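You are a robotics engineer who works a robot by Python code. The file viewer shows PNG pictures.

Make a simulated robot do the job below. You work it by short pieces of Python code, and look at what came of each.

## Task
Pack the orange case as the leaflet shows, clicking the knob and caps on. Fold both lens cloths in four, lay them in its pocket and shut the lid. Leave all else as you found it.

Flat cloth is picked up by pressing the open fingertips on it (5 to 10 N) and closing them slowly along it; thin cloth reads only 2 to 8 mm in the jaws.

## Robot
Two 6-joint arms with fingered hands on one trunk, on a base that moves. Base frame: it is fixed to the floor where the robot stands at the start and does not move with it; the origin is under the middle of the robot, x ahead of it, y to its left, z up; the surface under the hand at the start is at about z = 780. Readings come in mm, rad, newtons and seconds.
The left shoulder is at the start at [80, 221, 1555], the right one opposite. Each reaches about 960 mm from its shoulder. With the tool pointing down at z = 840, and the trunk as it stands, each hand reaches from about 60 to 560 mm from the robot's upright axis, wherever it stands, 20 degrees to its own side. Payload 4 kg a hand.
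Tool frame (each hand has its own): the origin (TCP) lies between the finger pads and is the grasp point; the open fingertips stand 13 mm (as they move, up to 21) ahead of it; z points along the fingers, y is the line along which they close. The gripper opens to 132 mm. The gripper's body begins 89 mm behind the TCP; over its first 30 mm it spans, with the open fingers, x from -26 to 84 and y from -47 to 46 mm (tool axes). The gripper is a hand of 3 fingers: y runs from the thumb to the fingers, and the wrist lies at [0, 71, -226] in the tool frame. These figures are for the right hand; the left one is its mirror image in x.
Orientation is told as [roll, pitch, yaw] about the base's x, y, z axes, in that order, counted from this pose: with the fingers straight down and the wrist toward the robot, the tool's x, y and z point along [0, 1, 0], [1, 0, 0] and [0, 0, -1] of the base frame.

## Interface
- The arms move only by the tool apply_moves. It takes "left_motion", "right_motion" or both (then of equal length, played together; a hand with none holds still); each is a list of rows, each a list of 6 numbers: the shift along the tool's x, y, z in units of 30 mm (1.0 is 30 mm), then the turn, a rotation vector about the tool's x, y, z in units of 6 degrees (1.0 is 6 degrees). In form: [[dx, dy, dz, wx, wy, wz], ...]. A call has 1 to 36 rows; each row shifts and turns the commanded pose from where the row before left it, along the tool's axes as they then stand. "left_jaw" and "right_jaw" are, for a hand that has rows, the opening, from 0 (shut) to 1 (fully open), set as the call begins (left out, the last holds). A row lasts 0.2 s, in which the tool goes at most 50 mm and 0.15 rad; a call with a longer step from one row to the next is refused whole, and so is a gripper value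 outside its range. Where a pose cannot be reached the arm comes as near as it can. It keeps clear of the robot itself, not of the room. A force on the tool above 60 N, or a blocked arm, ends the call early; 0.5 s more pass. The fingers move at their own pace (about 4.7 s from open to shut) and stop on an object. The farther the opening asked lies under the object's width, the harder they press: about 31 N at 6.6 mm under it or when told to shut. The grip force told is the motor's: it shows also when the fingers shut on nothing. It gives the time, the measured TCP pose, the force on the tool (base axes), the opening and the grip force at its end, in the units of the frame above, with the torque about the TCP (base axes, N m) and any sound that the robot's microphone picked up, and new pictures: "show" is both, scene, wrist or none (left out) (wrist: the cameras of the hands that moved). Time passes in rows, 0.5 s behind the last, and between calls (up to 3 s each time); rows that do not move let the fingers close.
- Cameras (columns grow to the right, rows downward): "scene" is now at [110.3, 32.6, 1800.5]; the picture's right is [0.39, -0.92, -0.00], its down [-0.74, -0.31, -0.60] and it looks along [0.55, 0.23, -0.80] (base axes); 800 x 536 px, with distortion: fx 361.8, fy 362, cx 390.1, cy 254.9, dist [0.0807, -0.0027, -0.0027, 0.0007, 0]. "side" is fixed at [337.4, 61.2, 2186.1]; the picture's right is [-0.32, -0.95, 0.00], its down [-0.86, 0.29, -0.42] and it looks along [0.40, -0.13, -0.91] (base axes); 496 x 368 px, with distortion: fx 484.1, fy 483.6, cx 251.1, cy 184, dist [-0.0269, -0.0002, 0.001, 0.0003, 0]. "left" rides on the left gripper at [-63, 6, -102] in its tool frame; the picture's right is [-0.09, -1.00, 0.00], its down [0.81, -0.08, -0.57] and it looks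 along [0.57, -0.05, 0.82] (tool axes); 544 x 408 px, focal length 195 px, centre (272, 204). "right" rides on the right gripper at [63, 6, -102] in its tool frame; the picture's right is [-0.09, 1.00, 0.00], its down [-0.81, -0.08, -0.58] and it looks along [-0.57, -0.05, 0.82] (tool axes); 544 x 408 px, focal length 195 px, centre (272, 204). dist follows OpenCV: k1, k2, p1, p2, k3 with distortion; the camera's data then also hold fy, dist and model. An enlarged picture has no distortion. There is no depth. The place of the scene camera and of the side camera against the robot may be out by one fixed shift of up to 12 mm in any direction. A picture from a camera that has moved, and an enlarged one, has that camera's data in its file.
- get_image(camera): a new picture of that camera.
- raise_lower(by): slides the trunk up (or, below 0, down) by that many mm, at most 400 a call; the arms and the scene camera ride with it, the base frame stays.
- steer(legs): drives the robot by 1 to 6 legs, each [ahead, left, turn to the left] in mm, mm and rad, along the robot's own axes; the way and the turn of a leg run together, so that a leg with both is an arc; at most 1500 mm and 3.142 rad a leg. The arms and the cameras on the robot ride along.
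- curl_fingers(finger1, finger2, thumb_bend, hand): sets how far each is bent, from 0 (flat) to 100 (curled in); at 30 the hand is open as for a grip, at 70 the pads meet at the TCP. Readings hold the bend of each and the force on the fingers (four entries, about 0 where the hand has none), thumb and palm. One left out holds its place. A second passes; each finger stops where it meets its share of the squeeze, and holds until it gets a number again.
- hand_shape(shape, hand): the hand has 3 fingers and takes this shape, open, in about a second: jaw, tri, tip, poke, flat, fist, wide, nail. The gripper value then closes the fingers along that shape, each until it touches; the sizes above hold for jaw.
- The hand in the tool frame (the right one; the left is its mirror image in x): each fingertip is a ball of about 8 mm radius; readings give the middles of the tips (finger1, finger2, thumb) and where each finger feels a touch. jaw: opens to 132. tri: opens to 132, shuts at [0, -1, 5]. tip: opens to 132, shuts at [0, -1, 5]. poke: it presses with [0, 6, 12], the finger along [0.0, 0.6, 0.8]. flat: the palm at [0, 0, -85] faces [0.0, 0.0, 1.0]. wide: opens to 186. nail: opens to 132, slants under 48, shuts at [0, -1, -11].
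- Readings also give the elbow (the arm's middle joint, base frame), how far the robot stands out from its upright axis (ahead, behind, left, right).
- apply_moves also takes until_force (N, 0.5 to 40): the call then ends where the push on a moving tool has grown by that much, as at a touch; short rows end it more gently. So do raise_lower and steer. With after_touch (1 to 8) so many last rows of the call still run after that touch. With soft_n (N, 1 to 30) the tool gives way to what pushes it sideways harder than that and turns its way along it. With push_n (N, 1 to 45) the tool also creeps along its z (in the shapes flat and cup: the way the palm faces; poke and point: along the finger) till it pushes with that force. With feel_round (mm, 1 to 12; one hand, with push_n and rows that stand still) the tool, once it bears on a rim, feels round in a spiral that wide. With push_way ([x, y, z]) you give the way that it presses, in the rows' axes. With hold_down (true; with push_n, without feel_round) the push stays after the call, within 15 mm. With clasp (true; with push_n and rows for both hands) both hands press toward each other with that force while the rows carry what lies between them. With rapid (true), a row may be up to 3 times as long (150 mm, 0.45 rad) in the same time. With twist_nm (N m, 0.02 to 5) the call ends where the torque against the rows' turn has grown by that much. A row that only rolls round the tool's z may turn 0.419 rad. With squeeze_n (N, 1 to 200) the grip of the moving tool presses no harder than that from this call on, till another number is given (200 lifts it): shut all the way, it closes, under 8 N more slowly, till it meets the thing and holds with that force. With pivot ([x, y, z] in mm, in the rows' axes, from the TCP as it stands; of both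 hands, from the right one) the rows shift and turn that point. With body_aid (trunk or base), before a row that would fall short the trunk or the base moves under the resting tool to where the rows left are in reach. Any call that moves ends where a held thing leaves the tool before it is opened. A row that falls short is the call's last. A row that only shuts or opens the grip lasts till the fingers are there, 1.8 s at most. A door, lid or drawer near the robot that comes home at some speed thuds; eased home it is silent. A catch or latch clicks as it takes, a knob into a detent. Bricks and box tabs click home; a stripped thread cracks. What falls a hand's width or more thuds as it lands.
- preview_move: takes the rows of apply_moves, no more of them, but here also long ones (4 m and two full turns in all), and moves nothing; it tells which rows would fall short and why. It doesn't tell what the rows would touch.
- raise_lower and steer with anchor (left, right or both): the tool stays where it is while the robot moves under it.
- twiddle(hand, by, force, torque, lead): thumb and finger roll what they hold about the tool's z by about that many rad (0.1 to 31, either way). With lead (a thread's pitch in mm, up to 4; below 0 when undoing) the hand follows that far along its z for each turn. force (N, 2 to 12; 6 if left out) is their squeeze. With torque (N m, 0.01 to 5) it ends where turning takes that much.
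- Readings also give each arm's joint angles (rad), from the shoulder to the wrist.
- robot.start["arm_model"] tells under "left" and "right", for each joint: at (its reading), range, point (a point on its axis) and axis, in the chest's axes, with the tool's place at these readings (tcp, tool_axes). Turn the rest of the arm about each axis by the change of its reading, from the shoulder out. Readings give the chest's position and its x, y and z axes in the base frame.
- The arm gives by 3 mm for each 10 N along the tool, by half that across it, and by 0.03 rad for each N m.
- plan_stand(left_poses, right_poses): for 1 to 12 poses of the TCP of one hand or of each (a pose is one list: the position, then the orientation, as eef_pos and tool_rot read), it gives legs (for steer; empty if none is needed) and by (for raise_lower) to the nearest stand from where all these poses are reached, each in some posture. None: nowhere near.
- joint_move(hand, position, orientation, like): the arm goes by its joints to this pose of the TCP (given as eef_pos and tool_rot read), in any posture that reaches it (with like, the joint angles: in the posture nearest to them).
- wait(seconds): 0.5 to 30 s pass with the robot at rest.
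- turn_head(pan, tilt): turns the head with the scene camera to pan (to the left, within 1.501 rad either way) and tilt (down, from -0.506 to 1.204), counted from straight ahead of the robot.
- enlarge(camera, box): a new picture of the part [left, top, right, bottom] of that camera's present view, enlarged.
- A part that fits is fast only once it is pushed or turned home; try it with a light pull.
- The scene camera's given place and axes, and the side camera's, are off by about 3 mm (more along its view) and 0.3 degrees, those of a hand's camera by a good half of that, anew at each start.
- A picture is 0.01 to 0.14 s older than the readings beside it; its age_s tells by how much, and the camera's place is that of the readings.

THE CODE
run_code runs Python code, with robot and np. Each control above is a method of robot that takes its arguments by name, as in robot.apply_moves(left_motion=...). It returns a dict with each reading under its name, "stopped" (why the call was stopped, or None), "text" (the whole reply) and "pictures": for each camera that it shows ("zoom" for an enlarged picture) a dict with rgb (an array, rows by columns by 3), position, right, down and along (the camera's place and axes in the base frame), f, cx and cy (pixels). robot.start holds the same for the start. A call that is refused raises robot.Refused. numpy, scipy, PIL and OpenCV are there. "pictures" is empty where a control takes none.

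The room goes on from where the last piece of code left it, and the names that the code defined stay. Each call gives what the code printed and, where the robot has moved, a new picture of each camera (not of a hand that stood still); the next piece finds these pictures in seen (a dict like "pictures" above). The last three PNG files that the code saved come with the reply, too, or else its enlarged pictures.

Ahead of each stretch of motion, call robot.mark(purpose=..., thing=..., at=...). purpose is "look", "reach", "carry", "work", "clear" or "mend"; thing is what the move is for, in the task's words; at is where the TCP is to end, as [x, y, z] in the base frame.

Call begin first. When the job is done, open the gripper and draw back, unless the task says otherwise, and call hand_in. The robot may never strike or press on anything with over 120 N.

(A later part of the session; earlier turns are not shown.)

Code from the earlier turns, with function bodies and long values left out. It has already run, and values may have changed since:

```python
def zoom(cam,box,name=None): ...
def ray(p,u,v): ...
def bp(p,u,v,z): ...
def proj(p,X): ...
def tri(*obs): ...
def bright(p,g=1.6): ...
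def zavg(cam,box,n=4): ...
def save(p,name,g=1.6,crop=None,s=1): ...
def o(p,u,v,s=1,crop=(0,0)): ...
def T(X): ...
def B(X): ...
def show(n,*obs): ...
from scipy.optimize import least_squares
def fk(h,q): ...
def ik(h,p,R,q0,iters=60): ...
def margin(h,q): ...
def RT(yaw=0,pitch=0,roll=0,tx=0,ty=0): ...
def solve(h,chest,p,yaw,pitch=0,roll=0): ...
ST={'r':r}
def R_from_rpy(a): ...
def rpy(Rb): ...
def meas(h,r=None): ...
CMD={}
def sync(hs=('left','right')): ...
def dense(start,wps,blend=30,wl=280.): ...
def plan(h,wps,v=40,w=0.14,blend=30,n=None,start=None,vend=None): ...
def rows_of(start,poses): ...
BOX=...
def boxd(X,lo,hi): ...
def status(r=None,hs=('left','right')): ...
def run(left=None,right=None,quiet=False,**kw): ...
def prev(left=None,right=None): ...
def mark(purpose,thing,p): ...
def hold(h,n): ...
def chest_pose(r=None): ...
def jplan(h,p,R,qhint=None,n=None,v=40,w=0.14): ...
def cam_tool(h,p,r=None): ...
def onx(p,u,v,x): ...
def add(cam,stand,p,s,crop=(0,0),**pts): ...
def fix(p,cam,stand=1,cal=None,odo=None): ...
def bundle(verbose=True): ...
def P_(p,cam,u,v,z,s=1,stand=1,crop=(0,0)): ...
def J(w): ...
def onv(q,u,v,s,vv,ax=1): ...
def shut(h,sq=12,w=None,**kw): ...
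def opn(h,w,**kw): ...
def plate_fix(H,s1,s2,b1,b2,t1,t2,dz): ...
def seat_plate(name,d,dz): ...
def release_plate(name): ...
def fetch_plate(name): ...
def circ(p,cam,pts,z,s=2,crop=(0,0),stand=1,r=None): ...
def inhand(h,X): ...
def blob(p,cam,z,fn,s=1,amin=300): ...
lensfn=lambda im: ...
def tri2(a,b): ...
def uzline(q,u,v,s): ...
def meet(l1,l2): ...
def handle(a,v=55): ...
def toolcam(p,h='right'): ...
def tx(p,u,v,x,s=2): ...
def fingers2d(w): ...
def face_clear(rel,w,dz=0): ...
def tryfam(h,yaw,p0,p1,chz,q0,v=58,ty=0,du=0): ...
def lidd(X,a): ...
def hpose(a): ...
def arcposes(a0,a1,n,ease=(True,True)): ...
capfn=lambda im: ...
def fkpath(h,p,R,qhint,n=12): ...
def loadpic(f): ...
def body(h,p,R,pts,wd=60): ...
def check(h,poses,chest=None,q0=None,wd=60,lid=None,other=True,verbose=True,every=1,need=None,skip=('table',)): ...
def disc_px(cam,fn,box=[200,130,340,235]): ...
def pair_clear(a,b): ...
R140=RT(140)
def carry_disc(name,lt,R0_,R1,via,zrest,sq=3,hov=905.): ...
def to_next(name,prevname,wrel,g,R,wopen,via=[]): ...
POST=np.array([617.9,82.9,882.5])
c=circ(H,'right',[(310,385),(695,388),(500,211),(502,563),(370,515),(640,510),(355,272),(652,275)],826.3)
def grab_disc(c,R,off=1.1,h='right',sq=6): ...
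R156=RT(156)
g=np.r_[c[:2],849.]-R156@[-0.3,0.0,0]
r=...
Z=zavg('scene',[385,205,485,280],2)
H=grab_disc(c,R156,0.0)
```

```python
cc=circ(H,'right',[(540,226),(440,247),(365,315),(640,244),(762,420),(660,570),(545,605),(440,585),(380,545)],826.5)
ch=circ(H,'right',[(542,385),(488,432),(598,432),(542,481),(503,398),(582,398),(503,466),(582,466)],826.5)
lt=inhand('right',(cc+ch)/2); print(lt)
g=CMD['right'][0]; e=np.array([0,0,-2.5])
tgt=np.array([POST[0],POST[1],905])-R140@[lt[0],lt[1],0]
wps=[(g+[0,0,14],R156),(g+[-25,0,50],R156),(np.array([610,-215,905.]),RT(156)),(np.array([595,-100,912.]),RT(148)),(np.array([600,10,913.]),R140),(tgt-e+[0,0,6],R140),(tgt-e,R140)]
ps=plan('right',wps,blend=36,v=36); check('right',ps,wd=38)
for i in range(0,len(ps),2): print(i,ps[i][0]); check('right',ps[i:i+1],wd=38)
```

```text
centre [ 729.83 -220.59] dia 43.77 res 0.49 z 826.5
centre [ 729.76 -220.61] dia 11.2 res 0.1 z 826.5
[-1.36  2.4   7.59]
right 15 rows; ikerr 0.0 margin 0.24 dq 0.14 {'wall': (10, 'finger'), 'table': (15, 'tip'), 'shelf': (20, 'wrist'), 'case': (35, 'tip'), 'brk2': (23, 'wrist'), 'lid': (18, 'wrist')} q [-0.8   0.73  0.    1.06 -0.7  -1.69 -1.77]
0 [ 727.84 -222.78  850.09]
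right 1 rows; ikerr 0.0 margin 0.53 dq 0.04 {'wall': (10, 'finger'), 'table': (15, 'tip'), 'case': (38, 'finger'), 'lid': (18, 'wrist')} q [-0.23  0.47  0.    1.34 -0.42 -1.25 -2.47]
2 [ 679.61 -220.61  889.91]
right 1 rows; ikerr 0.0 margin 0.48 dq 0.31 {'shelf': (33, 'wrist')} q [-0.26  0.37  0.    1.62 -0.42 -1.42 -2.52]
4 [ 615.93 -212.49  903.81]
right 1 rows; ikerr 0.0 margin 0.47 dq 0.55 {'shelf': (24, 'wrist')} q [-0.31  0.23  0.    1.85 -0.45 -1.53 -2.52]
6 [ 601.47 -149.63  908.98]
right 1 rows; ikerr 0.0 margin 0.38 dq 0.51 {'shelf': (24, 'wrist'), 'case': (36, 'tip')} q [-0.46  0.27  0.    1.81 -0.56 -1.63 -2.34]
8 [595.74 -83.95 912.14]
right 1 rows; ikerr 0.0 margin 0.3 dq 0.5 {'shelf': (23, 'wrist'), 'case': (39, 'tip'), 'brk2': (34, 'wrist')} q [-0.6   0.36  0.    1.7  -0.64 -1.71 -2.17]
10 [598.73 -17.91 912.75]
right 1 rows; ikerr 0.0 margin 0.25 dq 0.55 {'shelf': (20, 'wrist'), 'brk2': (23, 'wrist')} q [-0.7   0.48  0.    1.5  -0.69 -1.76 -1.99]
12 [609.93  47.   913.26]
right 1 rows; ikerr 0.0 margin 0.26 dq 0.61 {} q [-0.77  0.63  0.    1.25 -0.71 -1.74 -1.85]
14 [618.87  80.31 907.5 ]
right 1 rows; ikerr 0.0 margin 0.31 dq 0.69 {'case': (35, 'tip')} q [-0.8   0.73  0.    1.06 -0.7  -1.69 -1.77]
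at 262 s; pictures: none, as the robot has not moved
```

```python
mark('carry','white disc',[tgt[0],tgt[1],872.3]); r=run(right=ps,squeeze_n=3); print(r.get('right_touch'),r['right_finger forces'])
H=zavg('right',[190,120,360,247],3); save(H,'a.png',2,s=2)
print(tgt, meas('right')[0])
```

```text
right at [596.38 -98.65 910.2 ] cmd-err [ -22.49 -178.97    2.7 ] [ 0.07 -0.19  7.48] F [ 0.02 -0.63 -0.3 ] w 22.0 g 0.0
t 263.7 chest z 1349.8 stopped: stopped in row 9 (right hand): the held thing left the tool; the commanded pose is now the measured one ["right joints allow a turn about the tool's z of: [0.524, -0.873]", 'stopped in row 9 (right hand): the held thing left the tool; the commanded pose is now the measured one']
None [0.0, 0.0, 0.0, 0.0, 0.0, 0.1]
[618.87  80.31 905.  ] [596.38 -98.65 910.2 ]
at 264 s; pictures: scene, right, side, a.png
```

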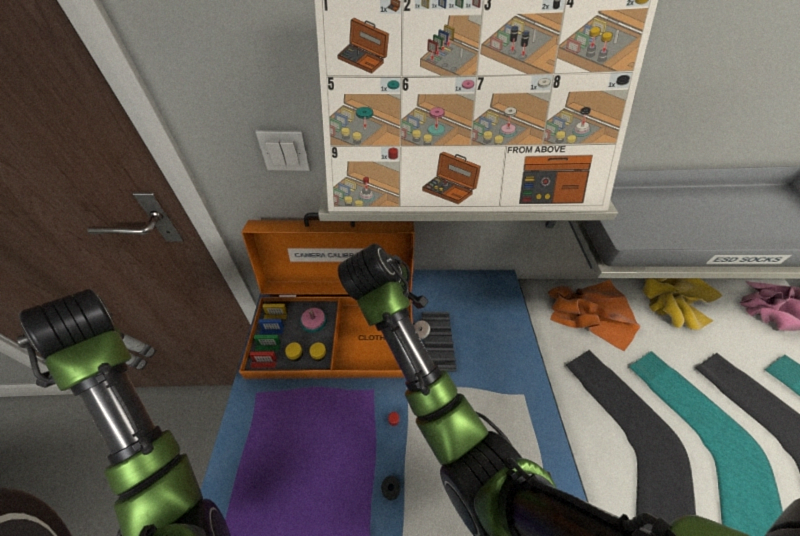

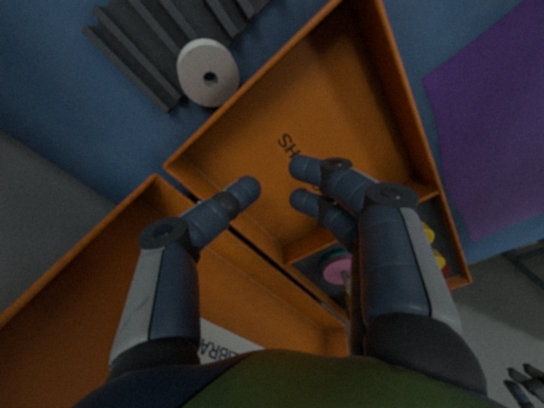

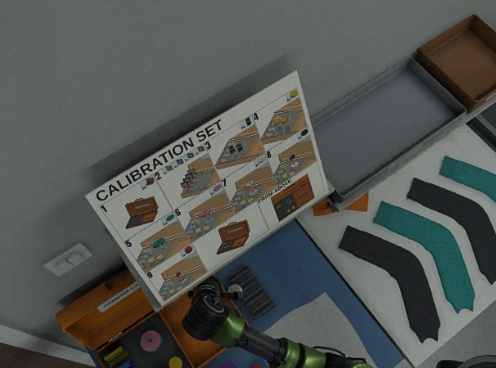

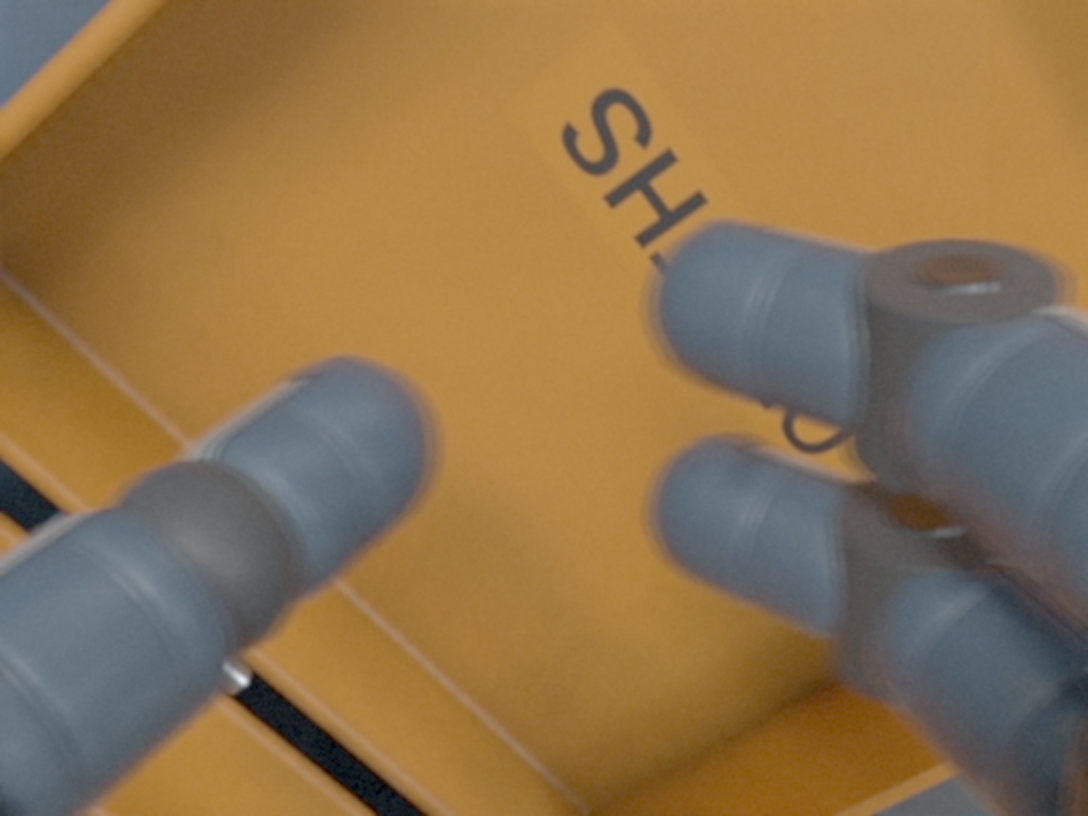

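```python
H=zavg('right',[130,10,290,130],4); save(H,'a.png',2.2,s=2)
S=zavg('scene',[385,290,475,380],4); save(S,'b.png',1.8,s=1)
D=zavg('side',[205,255,295,330],4); save(D,'c.png',2.4,s=1)
print(H['rgb'].shape,S['rgb'].shape,D['rgb'].shape); status()
```

```text
(408, 544, 3) (538, 800, 3) (369, 496, 3)
left at [500.7  400.95 930.1 ] cmd-err [0.7  0.95 0.1 ] [-0.07  0.04 -0.06] F [ 0.45 -1.29 -0.6 ] w 38.8 g 0.1
right at [596.38 -98.65 910.2 ] cmd-err [0. 0. 0.] [0. 0. 0.] F [ 0.02 -0.63 -0.3 ] w 22.0 g 0.0
t 263.7 chest z 1349.8 stopped: stopped in row 9 (right hand): the held thing left the tool; the commanded pose is now the measured one ["right joints allow a turn about the tool's z of: [0.524, -0.873]", 'stopped in row 9 (right hand): the held thing left the tool; the commanded pose is now the measured one']
at 264 s; pictures: a.png, b.png, c.png
```

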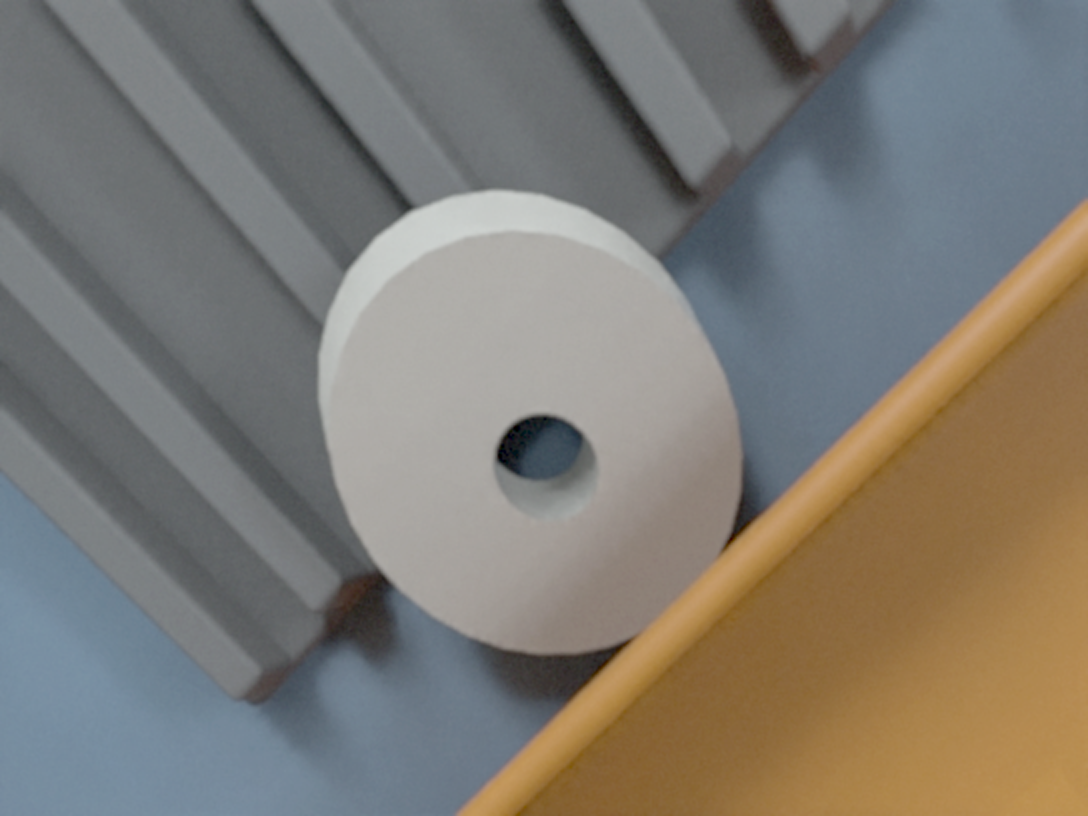

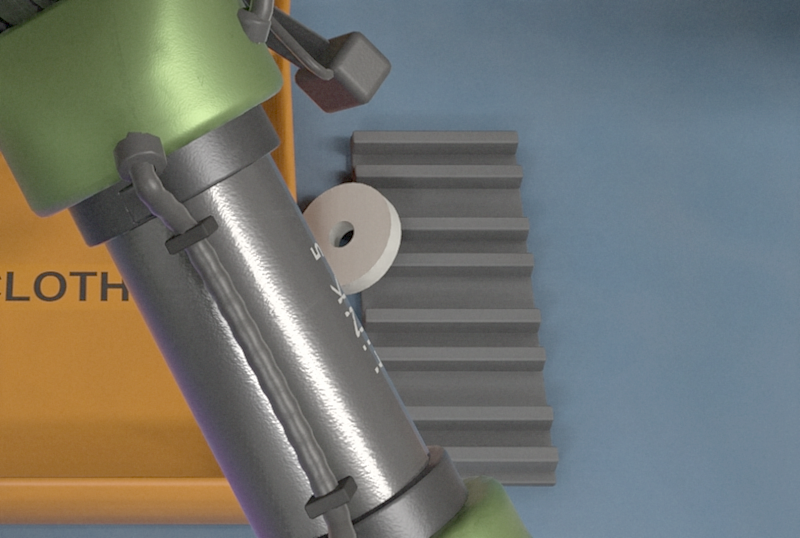

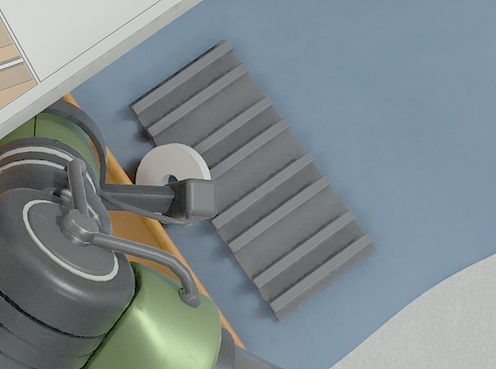

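```python
Hf=fix(H,'right'); Sf=fix(S,'scene'); Df=fix(D,'side')
hp=np.array([(510,231),(430,251),(365,312),(331,400),(345,505),(385,580),(470,640),(555,656),(620,645),(735,520),(743,450),(720,365),(660,290),(590,245)])/2
hh=np.array([(540,413),(494,462),(550,520),(599,472),(508,428),(584,432),(586,505),(510,500)])/2
sp=np.array([(352,183),(325,194),(307,212),(378,194),(390,225),(384,255),(365,282),(345,292)])
sh=np.array([(345,220),(333,235),(341,247),(354,232)])
def plane_res(pf,px,cn,n,rad):
    out=[]
    for u,v in px:
        o_,d=ray(pf,u,v); t=((cn-o_)@n)/(d@n); X=o_+t*d; out.append(np.linalg.norm(X-cn)-rad)
    return out
def nrm(a): 
    n=np.array([a[0],a[1],1.]); return n/np.linalg.norm(n)
def res(x):
    n=nrm(x[3:5]); cn=x[:3]
    return np.r_[plane_res(Hf,hp,cn,n,21.95),plane_res(Hf,hh,cn,n,5.6),0.5*np.array(plane_res(Sf,sp,cn+[x[5],x[6],0],n,21.95)),0.5*np.array(plane_res(Sf,sh,cn+[x[5],x[6],0],n,5.6)),0.05*x[5:7]]
s_=least_squares(res,[610,-172,835,0,0.5,0,0]); print(s_.x,np.abs(s_.fun).max()); nD=nrm(s_.x[3:5]); cD=s_.x[:3]; print(nD,np.degrees(np.arccos(nD[2])))
# rack ribs
for z in (828,832,836):
    print(z,[P_(H,'right',u,v,z,2).round(1) for u,v in [(240,697),(265,668),(318,612),(342,580),(695,190),(732,150),(812,58)]])
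print('tri',tri2((H,'right',1,240,697,2),(S,'scene',1,353,131,1)),tri2((H,'right',1,695,190,2),(S,'scene',1,366,310,1)))
print([P_(H,'right',u,v,856,2).round(1) for u,v in [(460,815),(740,535),(1087,203)]])
```

```text
[ 598.34 -169.87  838.16   -0.05    0.68   -1.22   -0.37] 0.6884308934167933
[-0.04  0.56  0.83] 34.16555192410024
828 [array([ 650.2, -178.7,  828. ]), array([ 644.8, -178.8,  828. ]), array([ 634.3, -178.5,  828. ]), array([ 629.1, -178.9,  828. ]), array([ 569.6, -178.6,  828. ]), array([ 564.3, -178.5,  828. ]), array([ 553. , -178.7,  828. ])]
832 [array([ 648.2, -178. ,  832. ]), array([ 642.9, -178.1,  832. ]), array([ 632.6, -177.9,  832. ]), array([ 627.5, -178.2,  832. ]), array([ 569.3, -177.9,  832. ]), array([ 564.1, -177.9,  832. ]), array([ 553.1, -178. ,  832. ])]
836 [array([ 646.1, -177.4,  836. ]), array([ 641. , -177.5,  836. ]), array([ 631. , -177.2,  836. ]), array([ 626. , -177.6,  836. ]), array([ 569. , -177.3,  836. ]), array([ 564. , -177.2,  836. ]), array([ 553.2, -177.4,  836. ])]
tri (array([ 643.17, -176.45,  841.92]), [0.0, 0.0]) (array([ 569.42, -178.18,  830.56]), [0.0, 0.0])
[array([ 627. , -151.5,  856. ]), array([ 583. , -152.1,  856. ]), array([ 540.4, -151.7,  856. ])]
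at 264 s; pictures: none, as the robot has not moved
```

```python
R172=RT(172)
ft=np.array(ST['r']['right_fingertips']); print(ft)
f1=ft[0]
Bp=np.array([597.5,-186.8,864.])
g=Bp-R172@f1; print(g, g+R172@ft[1], g+R172@ft[2])
ps=plan('right',[(g+[0,4,18],R172),(g,R172)],blend=16,v=30); check('right',ps,wd=22)
check('right',[(g+[0,-5,-13],R172),(g+[0,-35,-13],R172)],wd=22)
```

```text
[[ 12.   20.6   4.7]
 [-11.5  20.    4.8]
 [ -0.4 -18.9   4.2]]
[ 619.57 -177.78  868.7 ] [ 601.36 -163.61  863.9 ] [ 638.34 -180.02  864.5 ]
right 6 rows; ikerr 0.0 margin 0.31 dq 0.14 {'table': (33, 'tip'), 'shelf': (27, 'wrist'), 'case': (3, 'tip'), 'lid': (25, 'finger')} q [-0.35  0.21  0.    1.78 -0.31 -1.36 -2.69]
right 2 rows; ikerr 0.0 margin 0.25 dq 0.48 {'table': (20, 'tip'), 'case': (6, 'tip'), 'lid': (30, 'finger')} q [-0.27  0.17  0.    1.79 -0.27 -1.31 -2.75]
at 264 s; pictures: none, as the robot has not moved
```

```python
mark('mend','white disc',g+[0,-5,-12]); r=run(right=ps,right_jaw=J(22),squeeze_n=8)
H=zavg('right',[190,110,360,237],3); save(H,'a.png',2,s=2)
p,R=meas('right'); print(np.array(r['right_fingertips'])@R.T+p)
```

```text
right at [ 619.36 -178.48  868.6 ] cmd-err [-0.21 -0.7  -0.1 ] [0.15 0.21 0.18] F [-0.07  0.12  0.1 ] w 23.2 g 0.0
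t 266.0 chest z 1349.9 stopped: None ["right joints allow a turn about the tool's z of: [1.222, -0.175]"]
[[ 597.11 -187.53  863.66]
 [ 601.94 -164.07  863.1 ]
 [ 639.93 -181.5   864.62]]
at 266 s; pictures: scene, right, side, a.png
```

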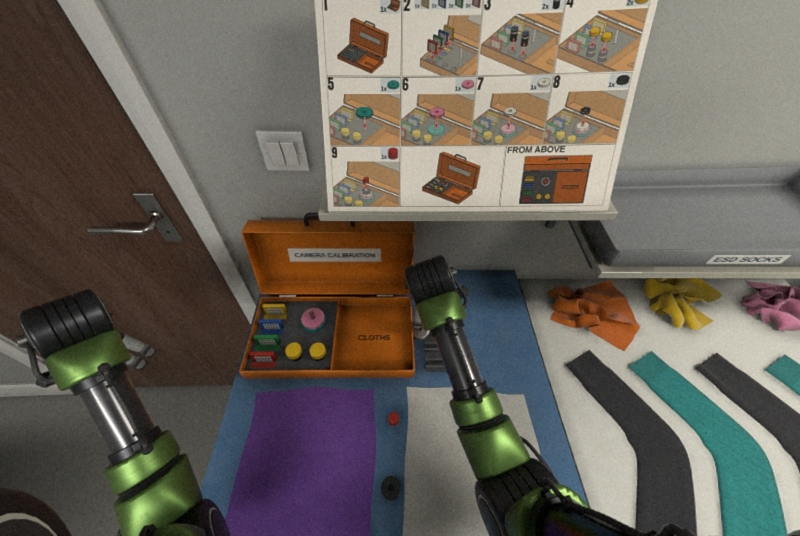

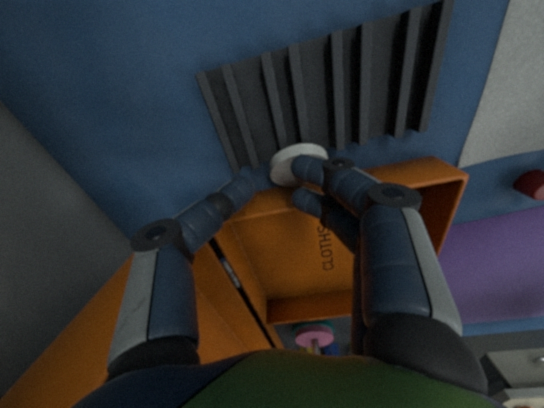

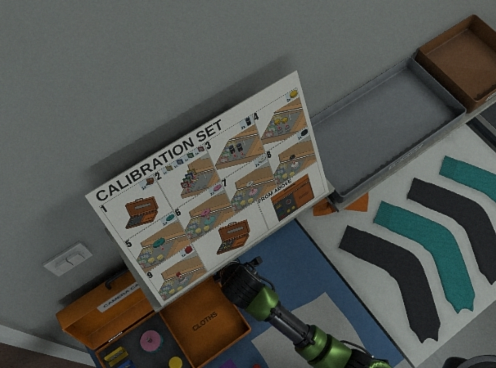

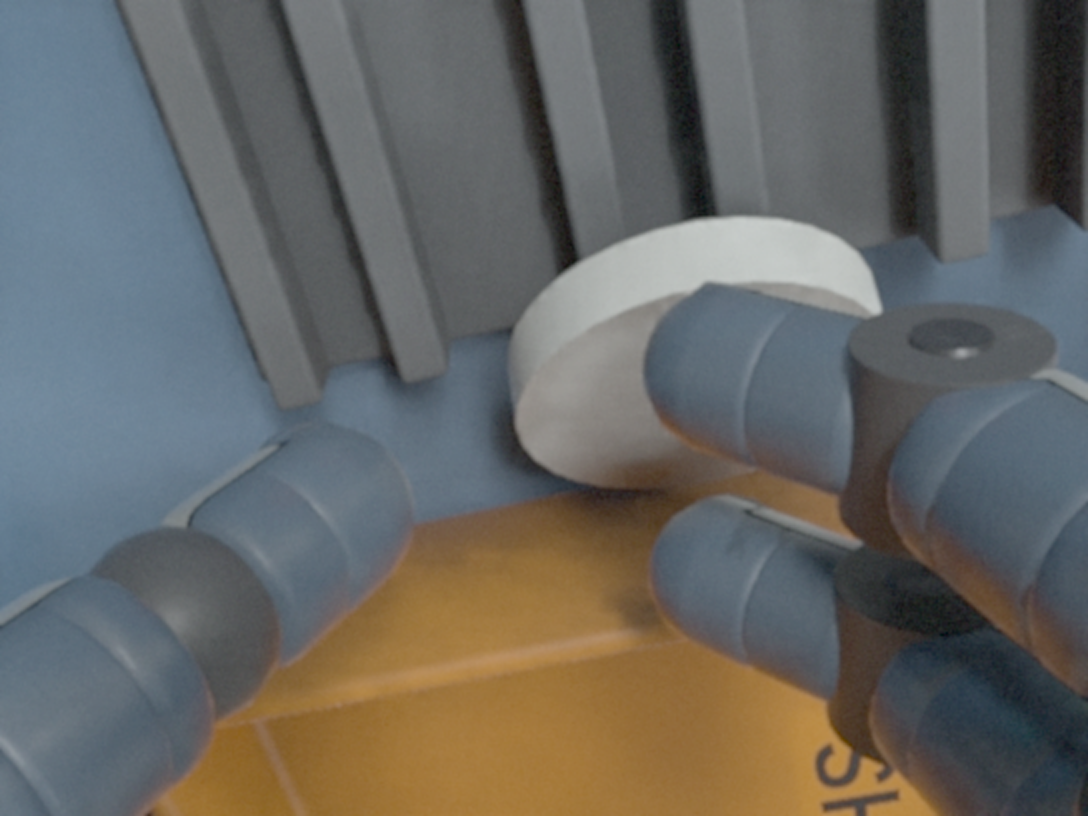

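```python
p0=CMD['right'][0]
ps=plan('right',[(p0+[0,0,-3.5],R172),(p0+[0,-4.5,-11],R172),(p0+[0,-5,-17],R172)],v=3.5,blend=0)
r=run(right=ps,until_force=3); print(r.get('right_touch'),r['right_finger forces'])
H=zavg('right',[190,110,360,237],3); save(H,'a.png',2,s=2)
```

```text
right at [ 619.32 -179.31  864.2 ] cmd-err [-0.25  3.48 12.5 ] [0.03 0.23 0.18] F [-0.39 -0.61  0.4 ] w 23.2 g 0.1
t 267.4 chest z 1349.8 stopped: stopped in row 4 (right hand): the force on the tool changed by as much as was asked; the commanded pose now lies on the row's line, as far along as the tool got ["right joints allow a turn about the tool's z of: [1.222, -0.175]", "stopped in row 4 (right hand): the force on the tool changed by as much as was asked; the commanded pose now lies on the row's line, as far along as the tool got"]
[[14.1, 18.6, 13.5], None, None] [0.4, 0.1, 0.0, 0.0, 0.0, 0.1]
at 267 s; pictures: scene, right, side, a.png
```

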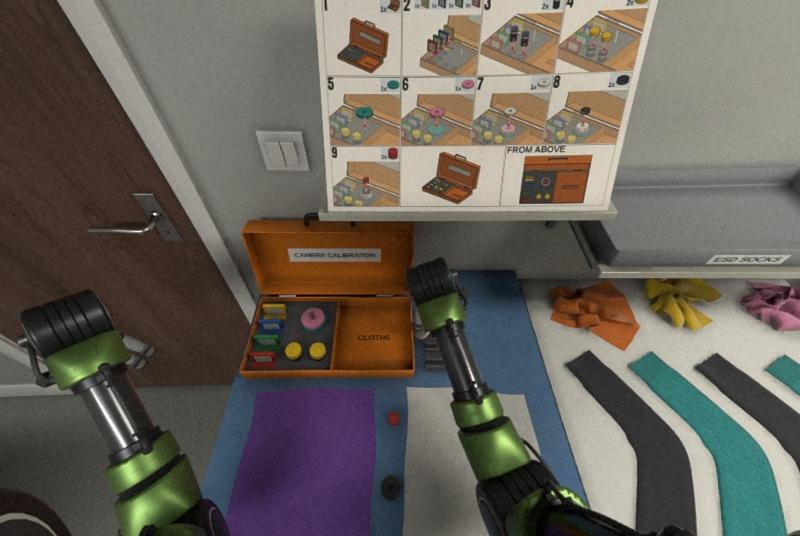

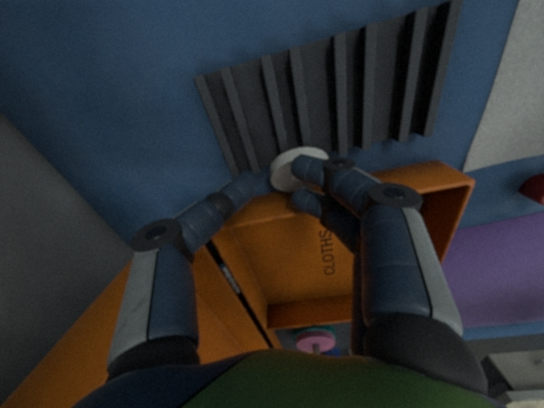

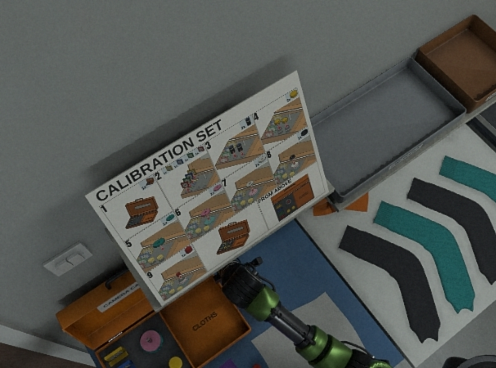

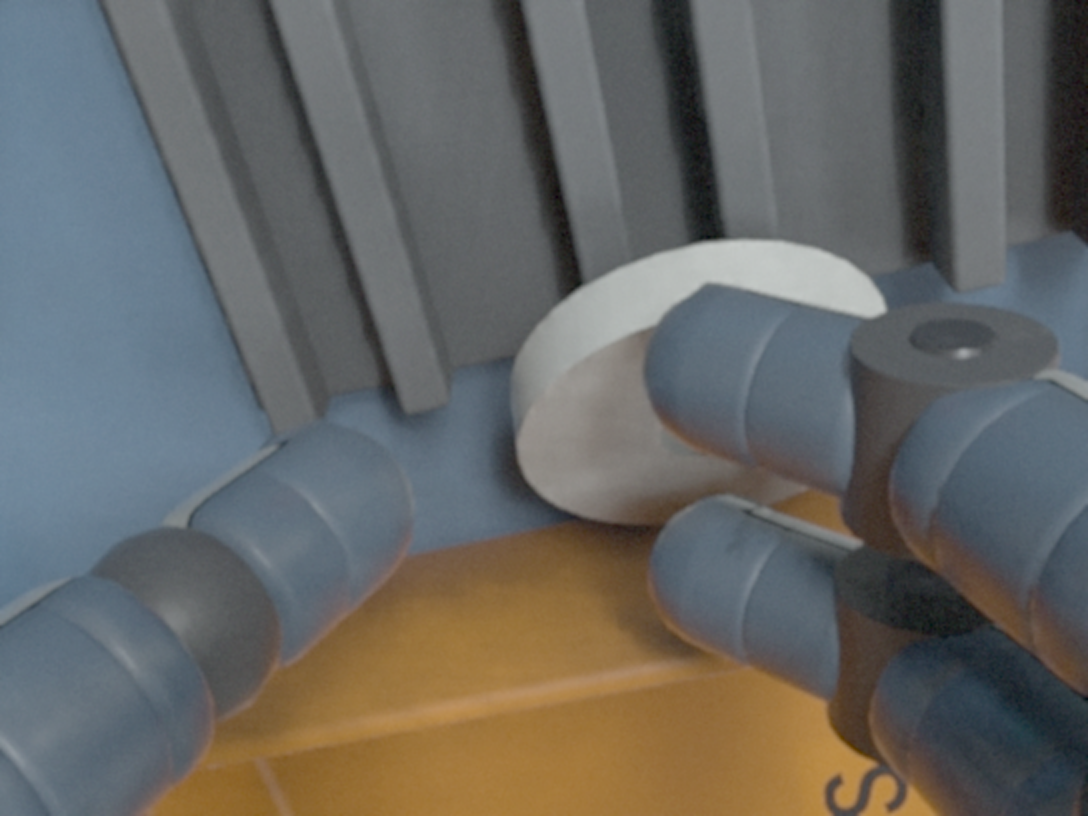

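```python
p0=CMD['right'][0]
r=run(right=[(p0+[0,-x,0],R172) for x in (0,0.8,1.6,2.4,3.2,4.0,4.0)],push_n=2.5); print(r.get('right_touch'),r['right_finger forces'])
H=zavg('right',[190,110,360,237],3); save(H,'a.png',2,s=2)
```

```text
right at [ 619.03 -182.67  861.9 ] cmd-err [-0.29  0.64 -2.3 ] [ 0.07 -0.3  -0.27] F [-0.12 -0.07  0.  ] w 23.2 g 0.0
t 268.9 chest z 1349.8 stopped: None ["right joints allow a turn about the tool's z of: [1.222, -0.175]"]
None [0.1, 0.0, 0.0, 0.0, 0.0, 0.0]
at 269 s; pictures: scene, right, side, a.png
```

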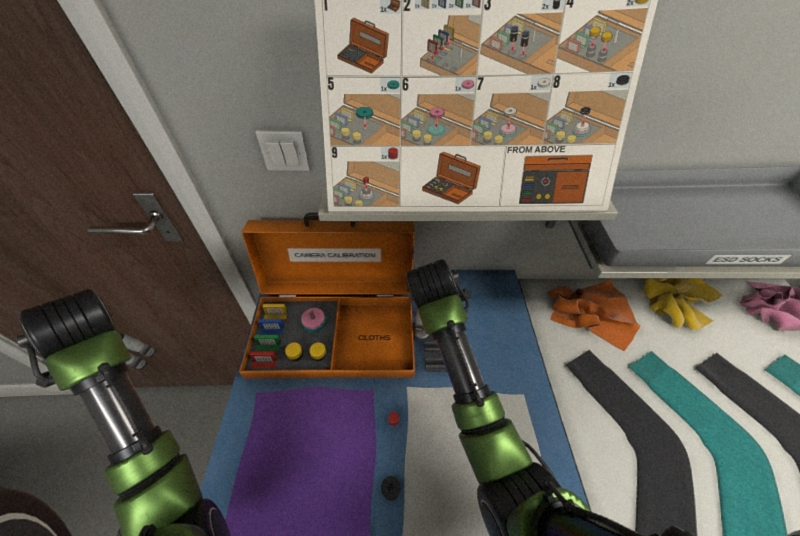

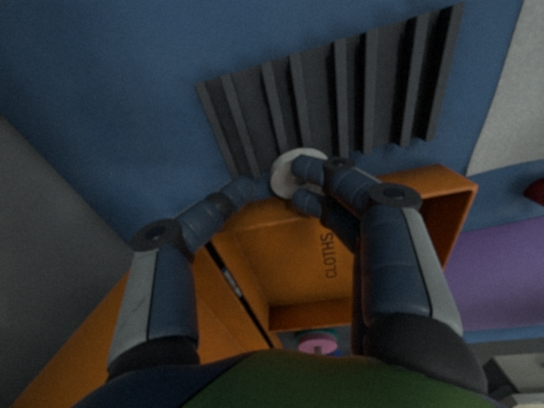

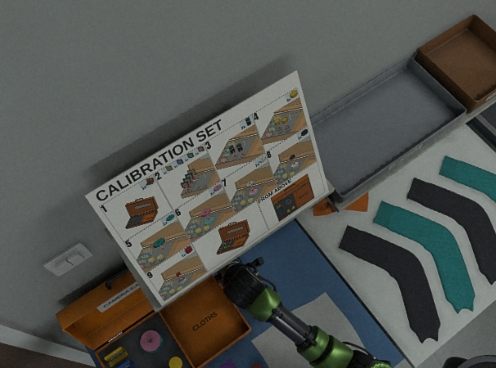

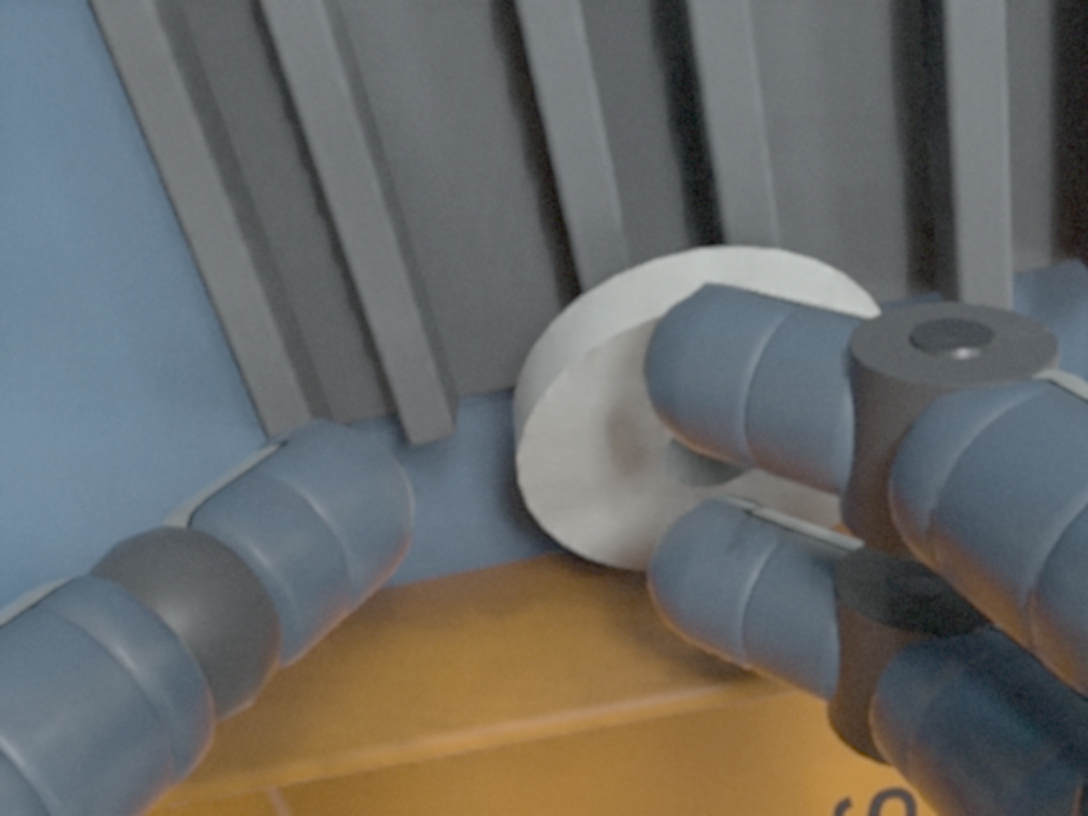

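```python
p0=CMD['right'][0]
ps=plan('right',[(p0+[0,-1.2,-4.5],R172),(p0+[0,-1.5,-10],R172)],v=3,blend=0)
r=run(right=ps,until_force=3); print(r.get('right_touch'),r['right_finger forces'])
H=zavg('right',[190,110,360,237],3); save(H,'a.png',2,s=2)
```

```text
right at [ 619.77 -184.36  856.4 ] cmd-err [ 0.74 -0.19  4.5 ] [-0.03 -0.23  0.18] F [-0.18 -0.26  0.6 ] w 23.2 g 0.1
t 270.4 chest z 1349.8 stopped: stopped in row 5 (right hand): the force on the tool changed by as much as was asked; the commanded pose now lies on the row's line, as far along as the tool got ["right joints allow a turn about the tool's z of: [1.222, -0.175]", "stopped in row 5 (right hand): the force on the tool changed by as much as was asked; the commanded pose now lies on the row's line, as far along as the tool got"]
None [0.1, 0.0, 0.0, 0.0, 0.1, 0.0]
at 270 s; pictures: scene, right, side, a.png
```

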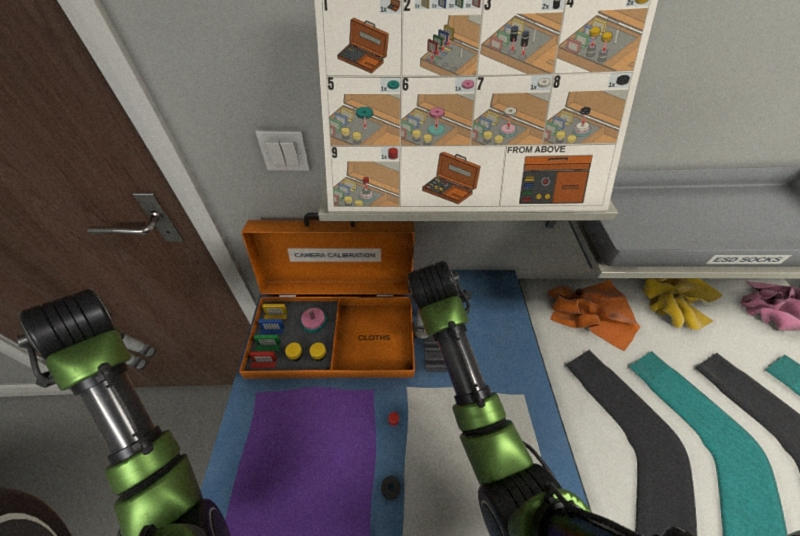

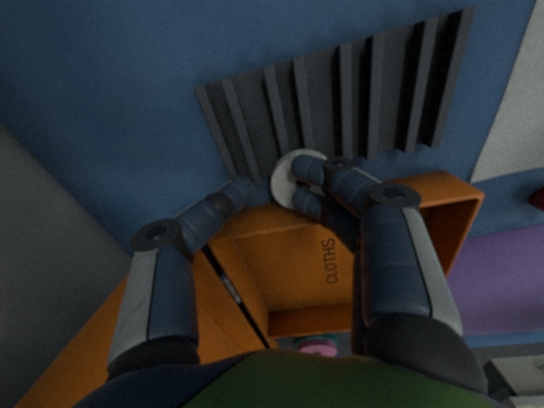

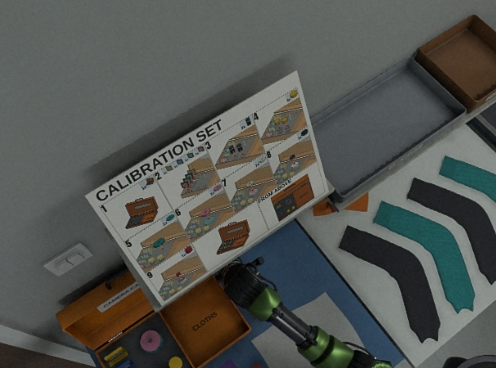

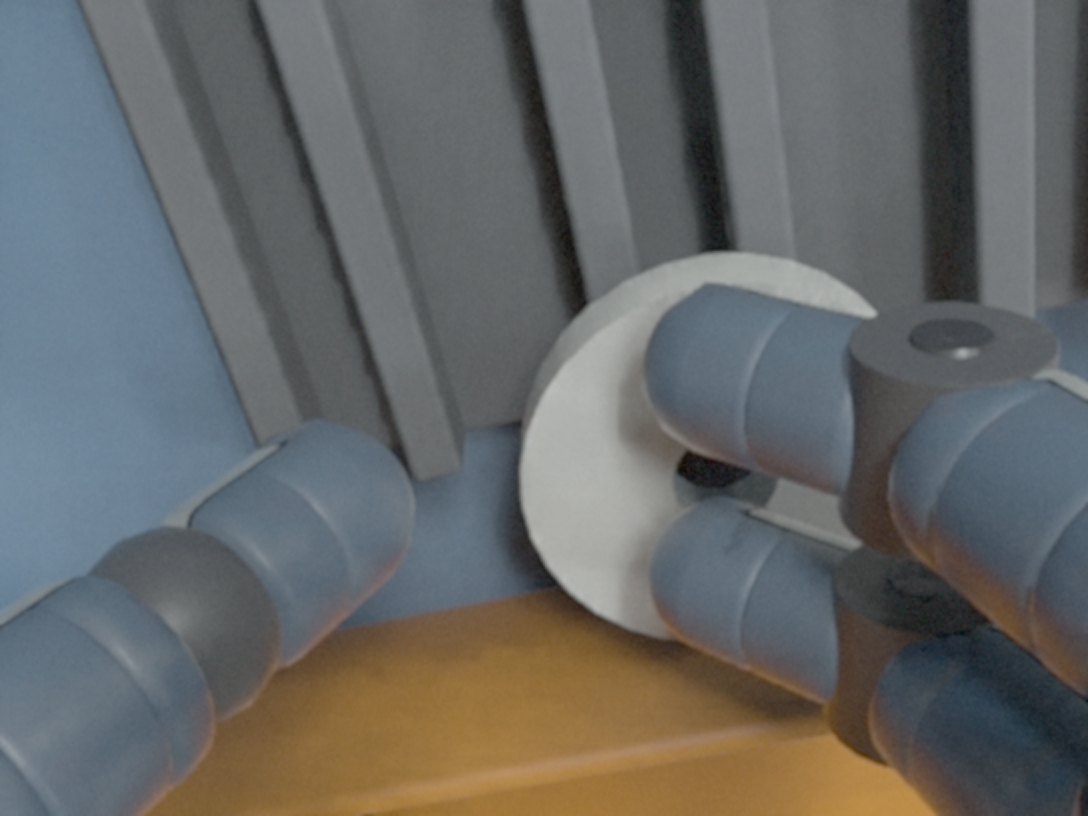

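```python
print([P_(H,'right',u,v,833,2).round(1) for u,v in [(415,480),(460,470),(258,442),(302,420),(588,300),(640,268),(737,250),(793,255),(981,304),(1034,312)]])
cc=circ(H,'right',[(522,470),(535,400),(590,335),(540,555),(600,615),(665,640),(660,298)],841)
W=zavg('right',[180,0,490,232],3); save(W,'a.png',2.2,s=2)
```

```text
[array([ 633.3, -179.3,  833. ]), array([ 627.9, -179.4,  833. ]), array([ 649.1, -188. ,  833. ]), array([ 643.4, -189.5,  833. ]), array([ 609.6, -195.9,  833. ]), array([ 603.7, -198.1,  833. ]), array([ 593.7, -197.7,  833. ]), array([ 588.2, -195.9,  833. ]), array([ 569.6, -186.1,  833. ]), array([ 564.2, -183.9,  833. ])]
centre [ 599.06 -176.07] dia 44.06 res 0.34 z 841
at 270 s; pictures: a.png
```

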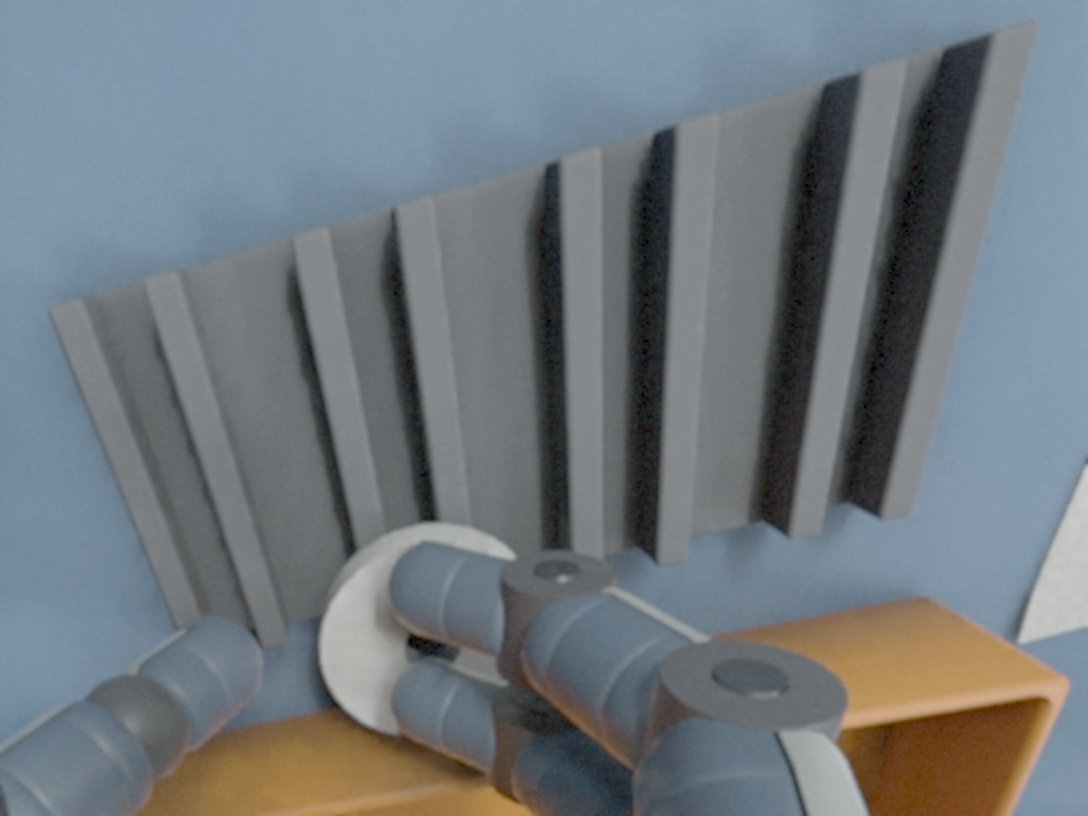

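```python
ed=[(52,312),(81,300),(146,282),(178,272),(293,238),(328,228),(397,208),(433,197),(560,158),(600,148),(676,126),(718,113),(861,72),(906,59),(991,35),(1036,20)]
E=np.array([P_(W,'right',u,v,833,2) for u,v in ed]); print(E[:,:2].round(1).tolist())
ribs=[(E[i+1,0],E[i,0]) for i in range(0,16,2)]; vlo=E[:,1].mean(); vhi=-179.3
def minh(P,rad=9.5):
    h=-6.
    for a,b in ribs:
        d=np.hypot(max(a-P[0],P[0]-b,0),max(vlo-P[1],P[1]-vhi,0))
        if d<rad: h=max(h,np.sqrt(rad**2-d**2))
    return h
out=[]
for yaw in range(105,181,5):
    R=RT(yaw); x=R[:2,0]; y=R[:2,1]
    for u in np.arange(590,626,1.):
        for v in np.arange(-238,-190,2.):
            h=0
            for tr in (0,1.5,3):
                for px,py,sg in ((12,27.5+tr,1),(-12,27.5+tr,1),(0,-30-tr,-1)):
                    for k in (0,4,8):
                        h=max(h,minh(np.array([u,v])+px*x+(py+sg*k)*y)-k)
            out.append((round(h,1),yaw,u,v))
out.sort(); print(out[:40])
for yw in range(105,181,5): print([o_ for o_ in out if o_[1]==yw][:2])
```

```text
[[648.8, -245.5], [643.7, -245.9], [632.9, -245.8], [627.6, -245.9], [609.3, -246.0], [603.9, -246.0], [593.5, -246.0], [588.1, -246.1], [569.9, -246.4], [564.4, -246.2], [554.1, -246.2], [548.6, -246.3], [530.3, -246.3], [524.7, -246.3], [514.4, -246.2], [509.2, -246.5]]
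[(np.float64(4.2), 105, np.float64(610.0), np.float64(-194.0)), (np.float64(4.2), 105, np.float64(610.0), np.float64(-192.0)), (np.float64(4.4), 115, np.float64(605.0), np.float64(-192.0)), (np.float64(4.6), 110, np.float64(608.0), np.float64(-192.0)), (np.float64(5.0), 120, np.float64(603.0), np.float64(-196.0)), (np.float64(5.0), 120, np.float64(603.0), np.float64(-194.0)), (np.float64(5.0), 120, np.float64(603.0), np.float64(-192.0)), (np.float64(5.1), 105, np.float64(611.0), np.float64(-194.0)), (np.float64(5.1), 105, np.float64(611.0), np.float64(-192.0)), (np.float64(5.1), 110, np.float64(607.0), np.float64(-192.0)), (np.float64(5.5), 120, np.float64(602.0), np.float64(-194.0)), (np.float64(5.5), 120, np.float64(602.0), np.float64(-192.0)), (np.float64(5.7), 115, np.float64(605.0), np.float64(-194.0)), (np.float64(5.7), 115, np.float64(606.0), np.float64(-192.0)), (np.float64(5.7), 120, np.float64(603.0), np.float64(-198.0)), (np.float64(5.8), 105, np.float64(609.0), np.float64(-194.0)), (np.float64(5.8), 105, np.float64(609.0), np.float64(-192.0)), (np.float64(5.9), 115, np.float64(604.0), np.float64(-194.0)), (np.float64(5.9), 115, np.float64(604.0), np.float64(-192.0)), (np.float64(5.9), 120, np.float64(602.0), np.float64(-196.0)), (np.float64(5.9), 120, np.float64(603.0), np.float64(-202.0)), (np.float64(5.9), 120, np.float64(603.0), np.float64(-200.0)), (np.float64(6.0), 115, np.float64(604.0), np.float64(-196.0)), (np.float64(6.1), 110, np.float64(607.0), np.float64(-194.0)), (np.float64(6.1), 110, np.float64(609.0), np.float64(-192.0)), (np.float64(6.3), 110, np.float64(608.0), np.float64(-194.0)), (np.float64(6.3), 120, np.float64(604.0), np.float64(-202.0)), (np.float64(6.3), 120, np.float64(604.0), np.float64(-200.0)), (np.float64(6.3), 120, np.float64(604.0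), np.float64(-198.0)), (np.float64(6.3), 120, np.float64(604.0), np.float64(-196.0)), (np.float64(6.3), 120, np.float64(604.0), np.float64(-194.0)), (np.float64(6.3), 120, np.float64(604.0), np.float64(-192.0)), (np.float64(6.4), 105, np.float64(612.0), np.float64(-194.0)), (np.float64(6.4), 105, np.float64(612.0), np.float64(-192.0)), (np.float64(6.4), 110, np.float64(606.0), np.float64(-194.0)), (np.float64(6.4), 110, np.float64(606.0), np.float64(-192.0)), (np.float64(6.4), 110, np.float64(609.0), np.float64(-194.0)), (np.float64(6.5), 115, np.float64(606.0), np.float64(-194.0)), (np.float64(6.7), 105, np.float64(609.0), np.float64(-196.0)), (np.float64(6.7), 105, np.float64(610.0), np.float64(-196.0))]
[(np.float64(4.2), 105, np.float64(610.0), np.float64(-194.0)), (np.float64(4.2), 105, np.float64(610.0), np.float64(-192.0))]
[(np.float64(4.6), 110, np.float64(608.0), np.float64(-192.0)), (np.float64(5.1), 110, np.float64(607.0), np.float64(-192.0))]
[(np.float64(4.4), 115, np.float64(605.0), np.float64(-192.0)), (np.float64(5.7), 115, np.float64(605.0), np.float64(-194.0))]
[(np.float64(5.0), 120, np.float64(603.0), np.float64(-196.0)), (np.float64(5.0), 120, np.float64(603.0), np.float64(-194.0))]
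[(np.float64(6.8), 125, np.float64(602.0), np.float64(-192.0)), (np.float64(7.2), 125, np.float64(601.0), np.float64(-192.0))]
[(np.float64(8.4), 130, np.float64(602.0), np.float64(-192.0)), (np.float64(8.6), 130, np.float64(608.0), np.float64(-238.0))]
[(np.float64(8.7), 135, np.float64(611.0), np.float64(-238.0)), (np.float64(8.7), 135, np.float64(611.0), np.float64(-236.0))]
[(np.float64(8.7), 140, np.float64(613.0), np.float64(-238.0)), (np.float64(8.7), 140, np.float64(613.0), np.float64(-236.0))]
[(np.float64(8.7), 145, np.float64(590.0), np.float64(-202.0)), (np.float64(8.7), 145, np.float64(590.0), np.float64(-200.0))]
[(np.float64(8.6), 150, np.float64(611.0), np.float64(-198.0)), (np.float64(8.6), 150, np.float64(611.0), np.float64(-196.0))]
[(np.float64(8.7), 155, np.float64(610.0), np.float64(-198.0)), (np.float64(8.7), 155, np.float64(610.0), np.float64(-196.0))]
[(np.float64(8.8), 160, np.float64(609.0), np.float64(-196.0)), (np.float64(8.8), 160, np.float64(609.0), np.float64(-194.0))]
[(np.float64(8.7), 165, np.float64(608.0), np.float64(-196.0)), (np.float64(8.7), 165, np.float64(608.0), np.float64(-194.0))]
[(np.float64(8.8), 170, np.float64(590.0), np.float64(-192.0)), (np.float64(8.8), 170, np.float64(607.0), np.float64(-238.0))]
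[(np.float64(8.7), 175, np.float64(607.0), np.float64(-238.0)), (np.float64(8.7), 175, np.float64(607.0), np.float64(-236.0))]
[(np.float64(8.8), 180, np.float64(607.0), np.float64(-238.0)), (np.float64(8.8), 180, np.float64(607.0), np.float64(-236.0))]
at 270 s; pictures: none, as the robot has not moved
```

```python
p0=CMD['right'][0]
mark('mend','white disc',p0+[0,-32,0])
r=run(right=[(p0+[0,-x,0],R172) for x in (0,0,1,3,6,10,14,18,22,26,29,31,32)],push_n=3); print(r.get('right_touch'),r['right_finger forces'])
H=zavg('right',[190,110,360,237],3); save(H,'a.png',2,s=2)
```

```text
right at [ 619.33 -216.1   855.6 ] cmd-err [-0.45  0.26 -0.8 ] [-0.06  0.41  0.18] F [-0.32  0.31  2.8 ] w 24.0 g 0.0
t 273.5 chest z 1349.9 stopped: None ["right joints allow a turn about the tool's z of: [1.396, -0.175]"]
[[8.3, 19.5, 13.7], None, None] [2.2, 0.3, 0.0, 0.0, 0.1, 0.0]
at 274 s; pictures: scene, right, side, a.png
```

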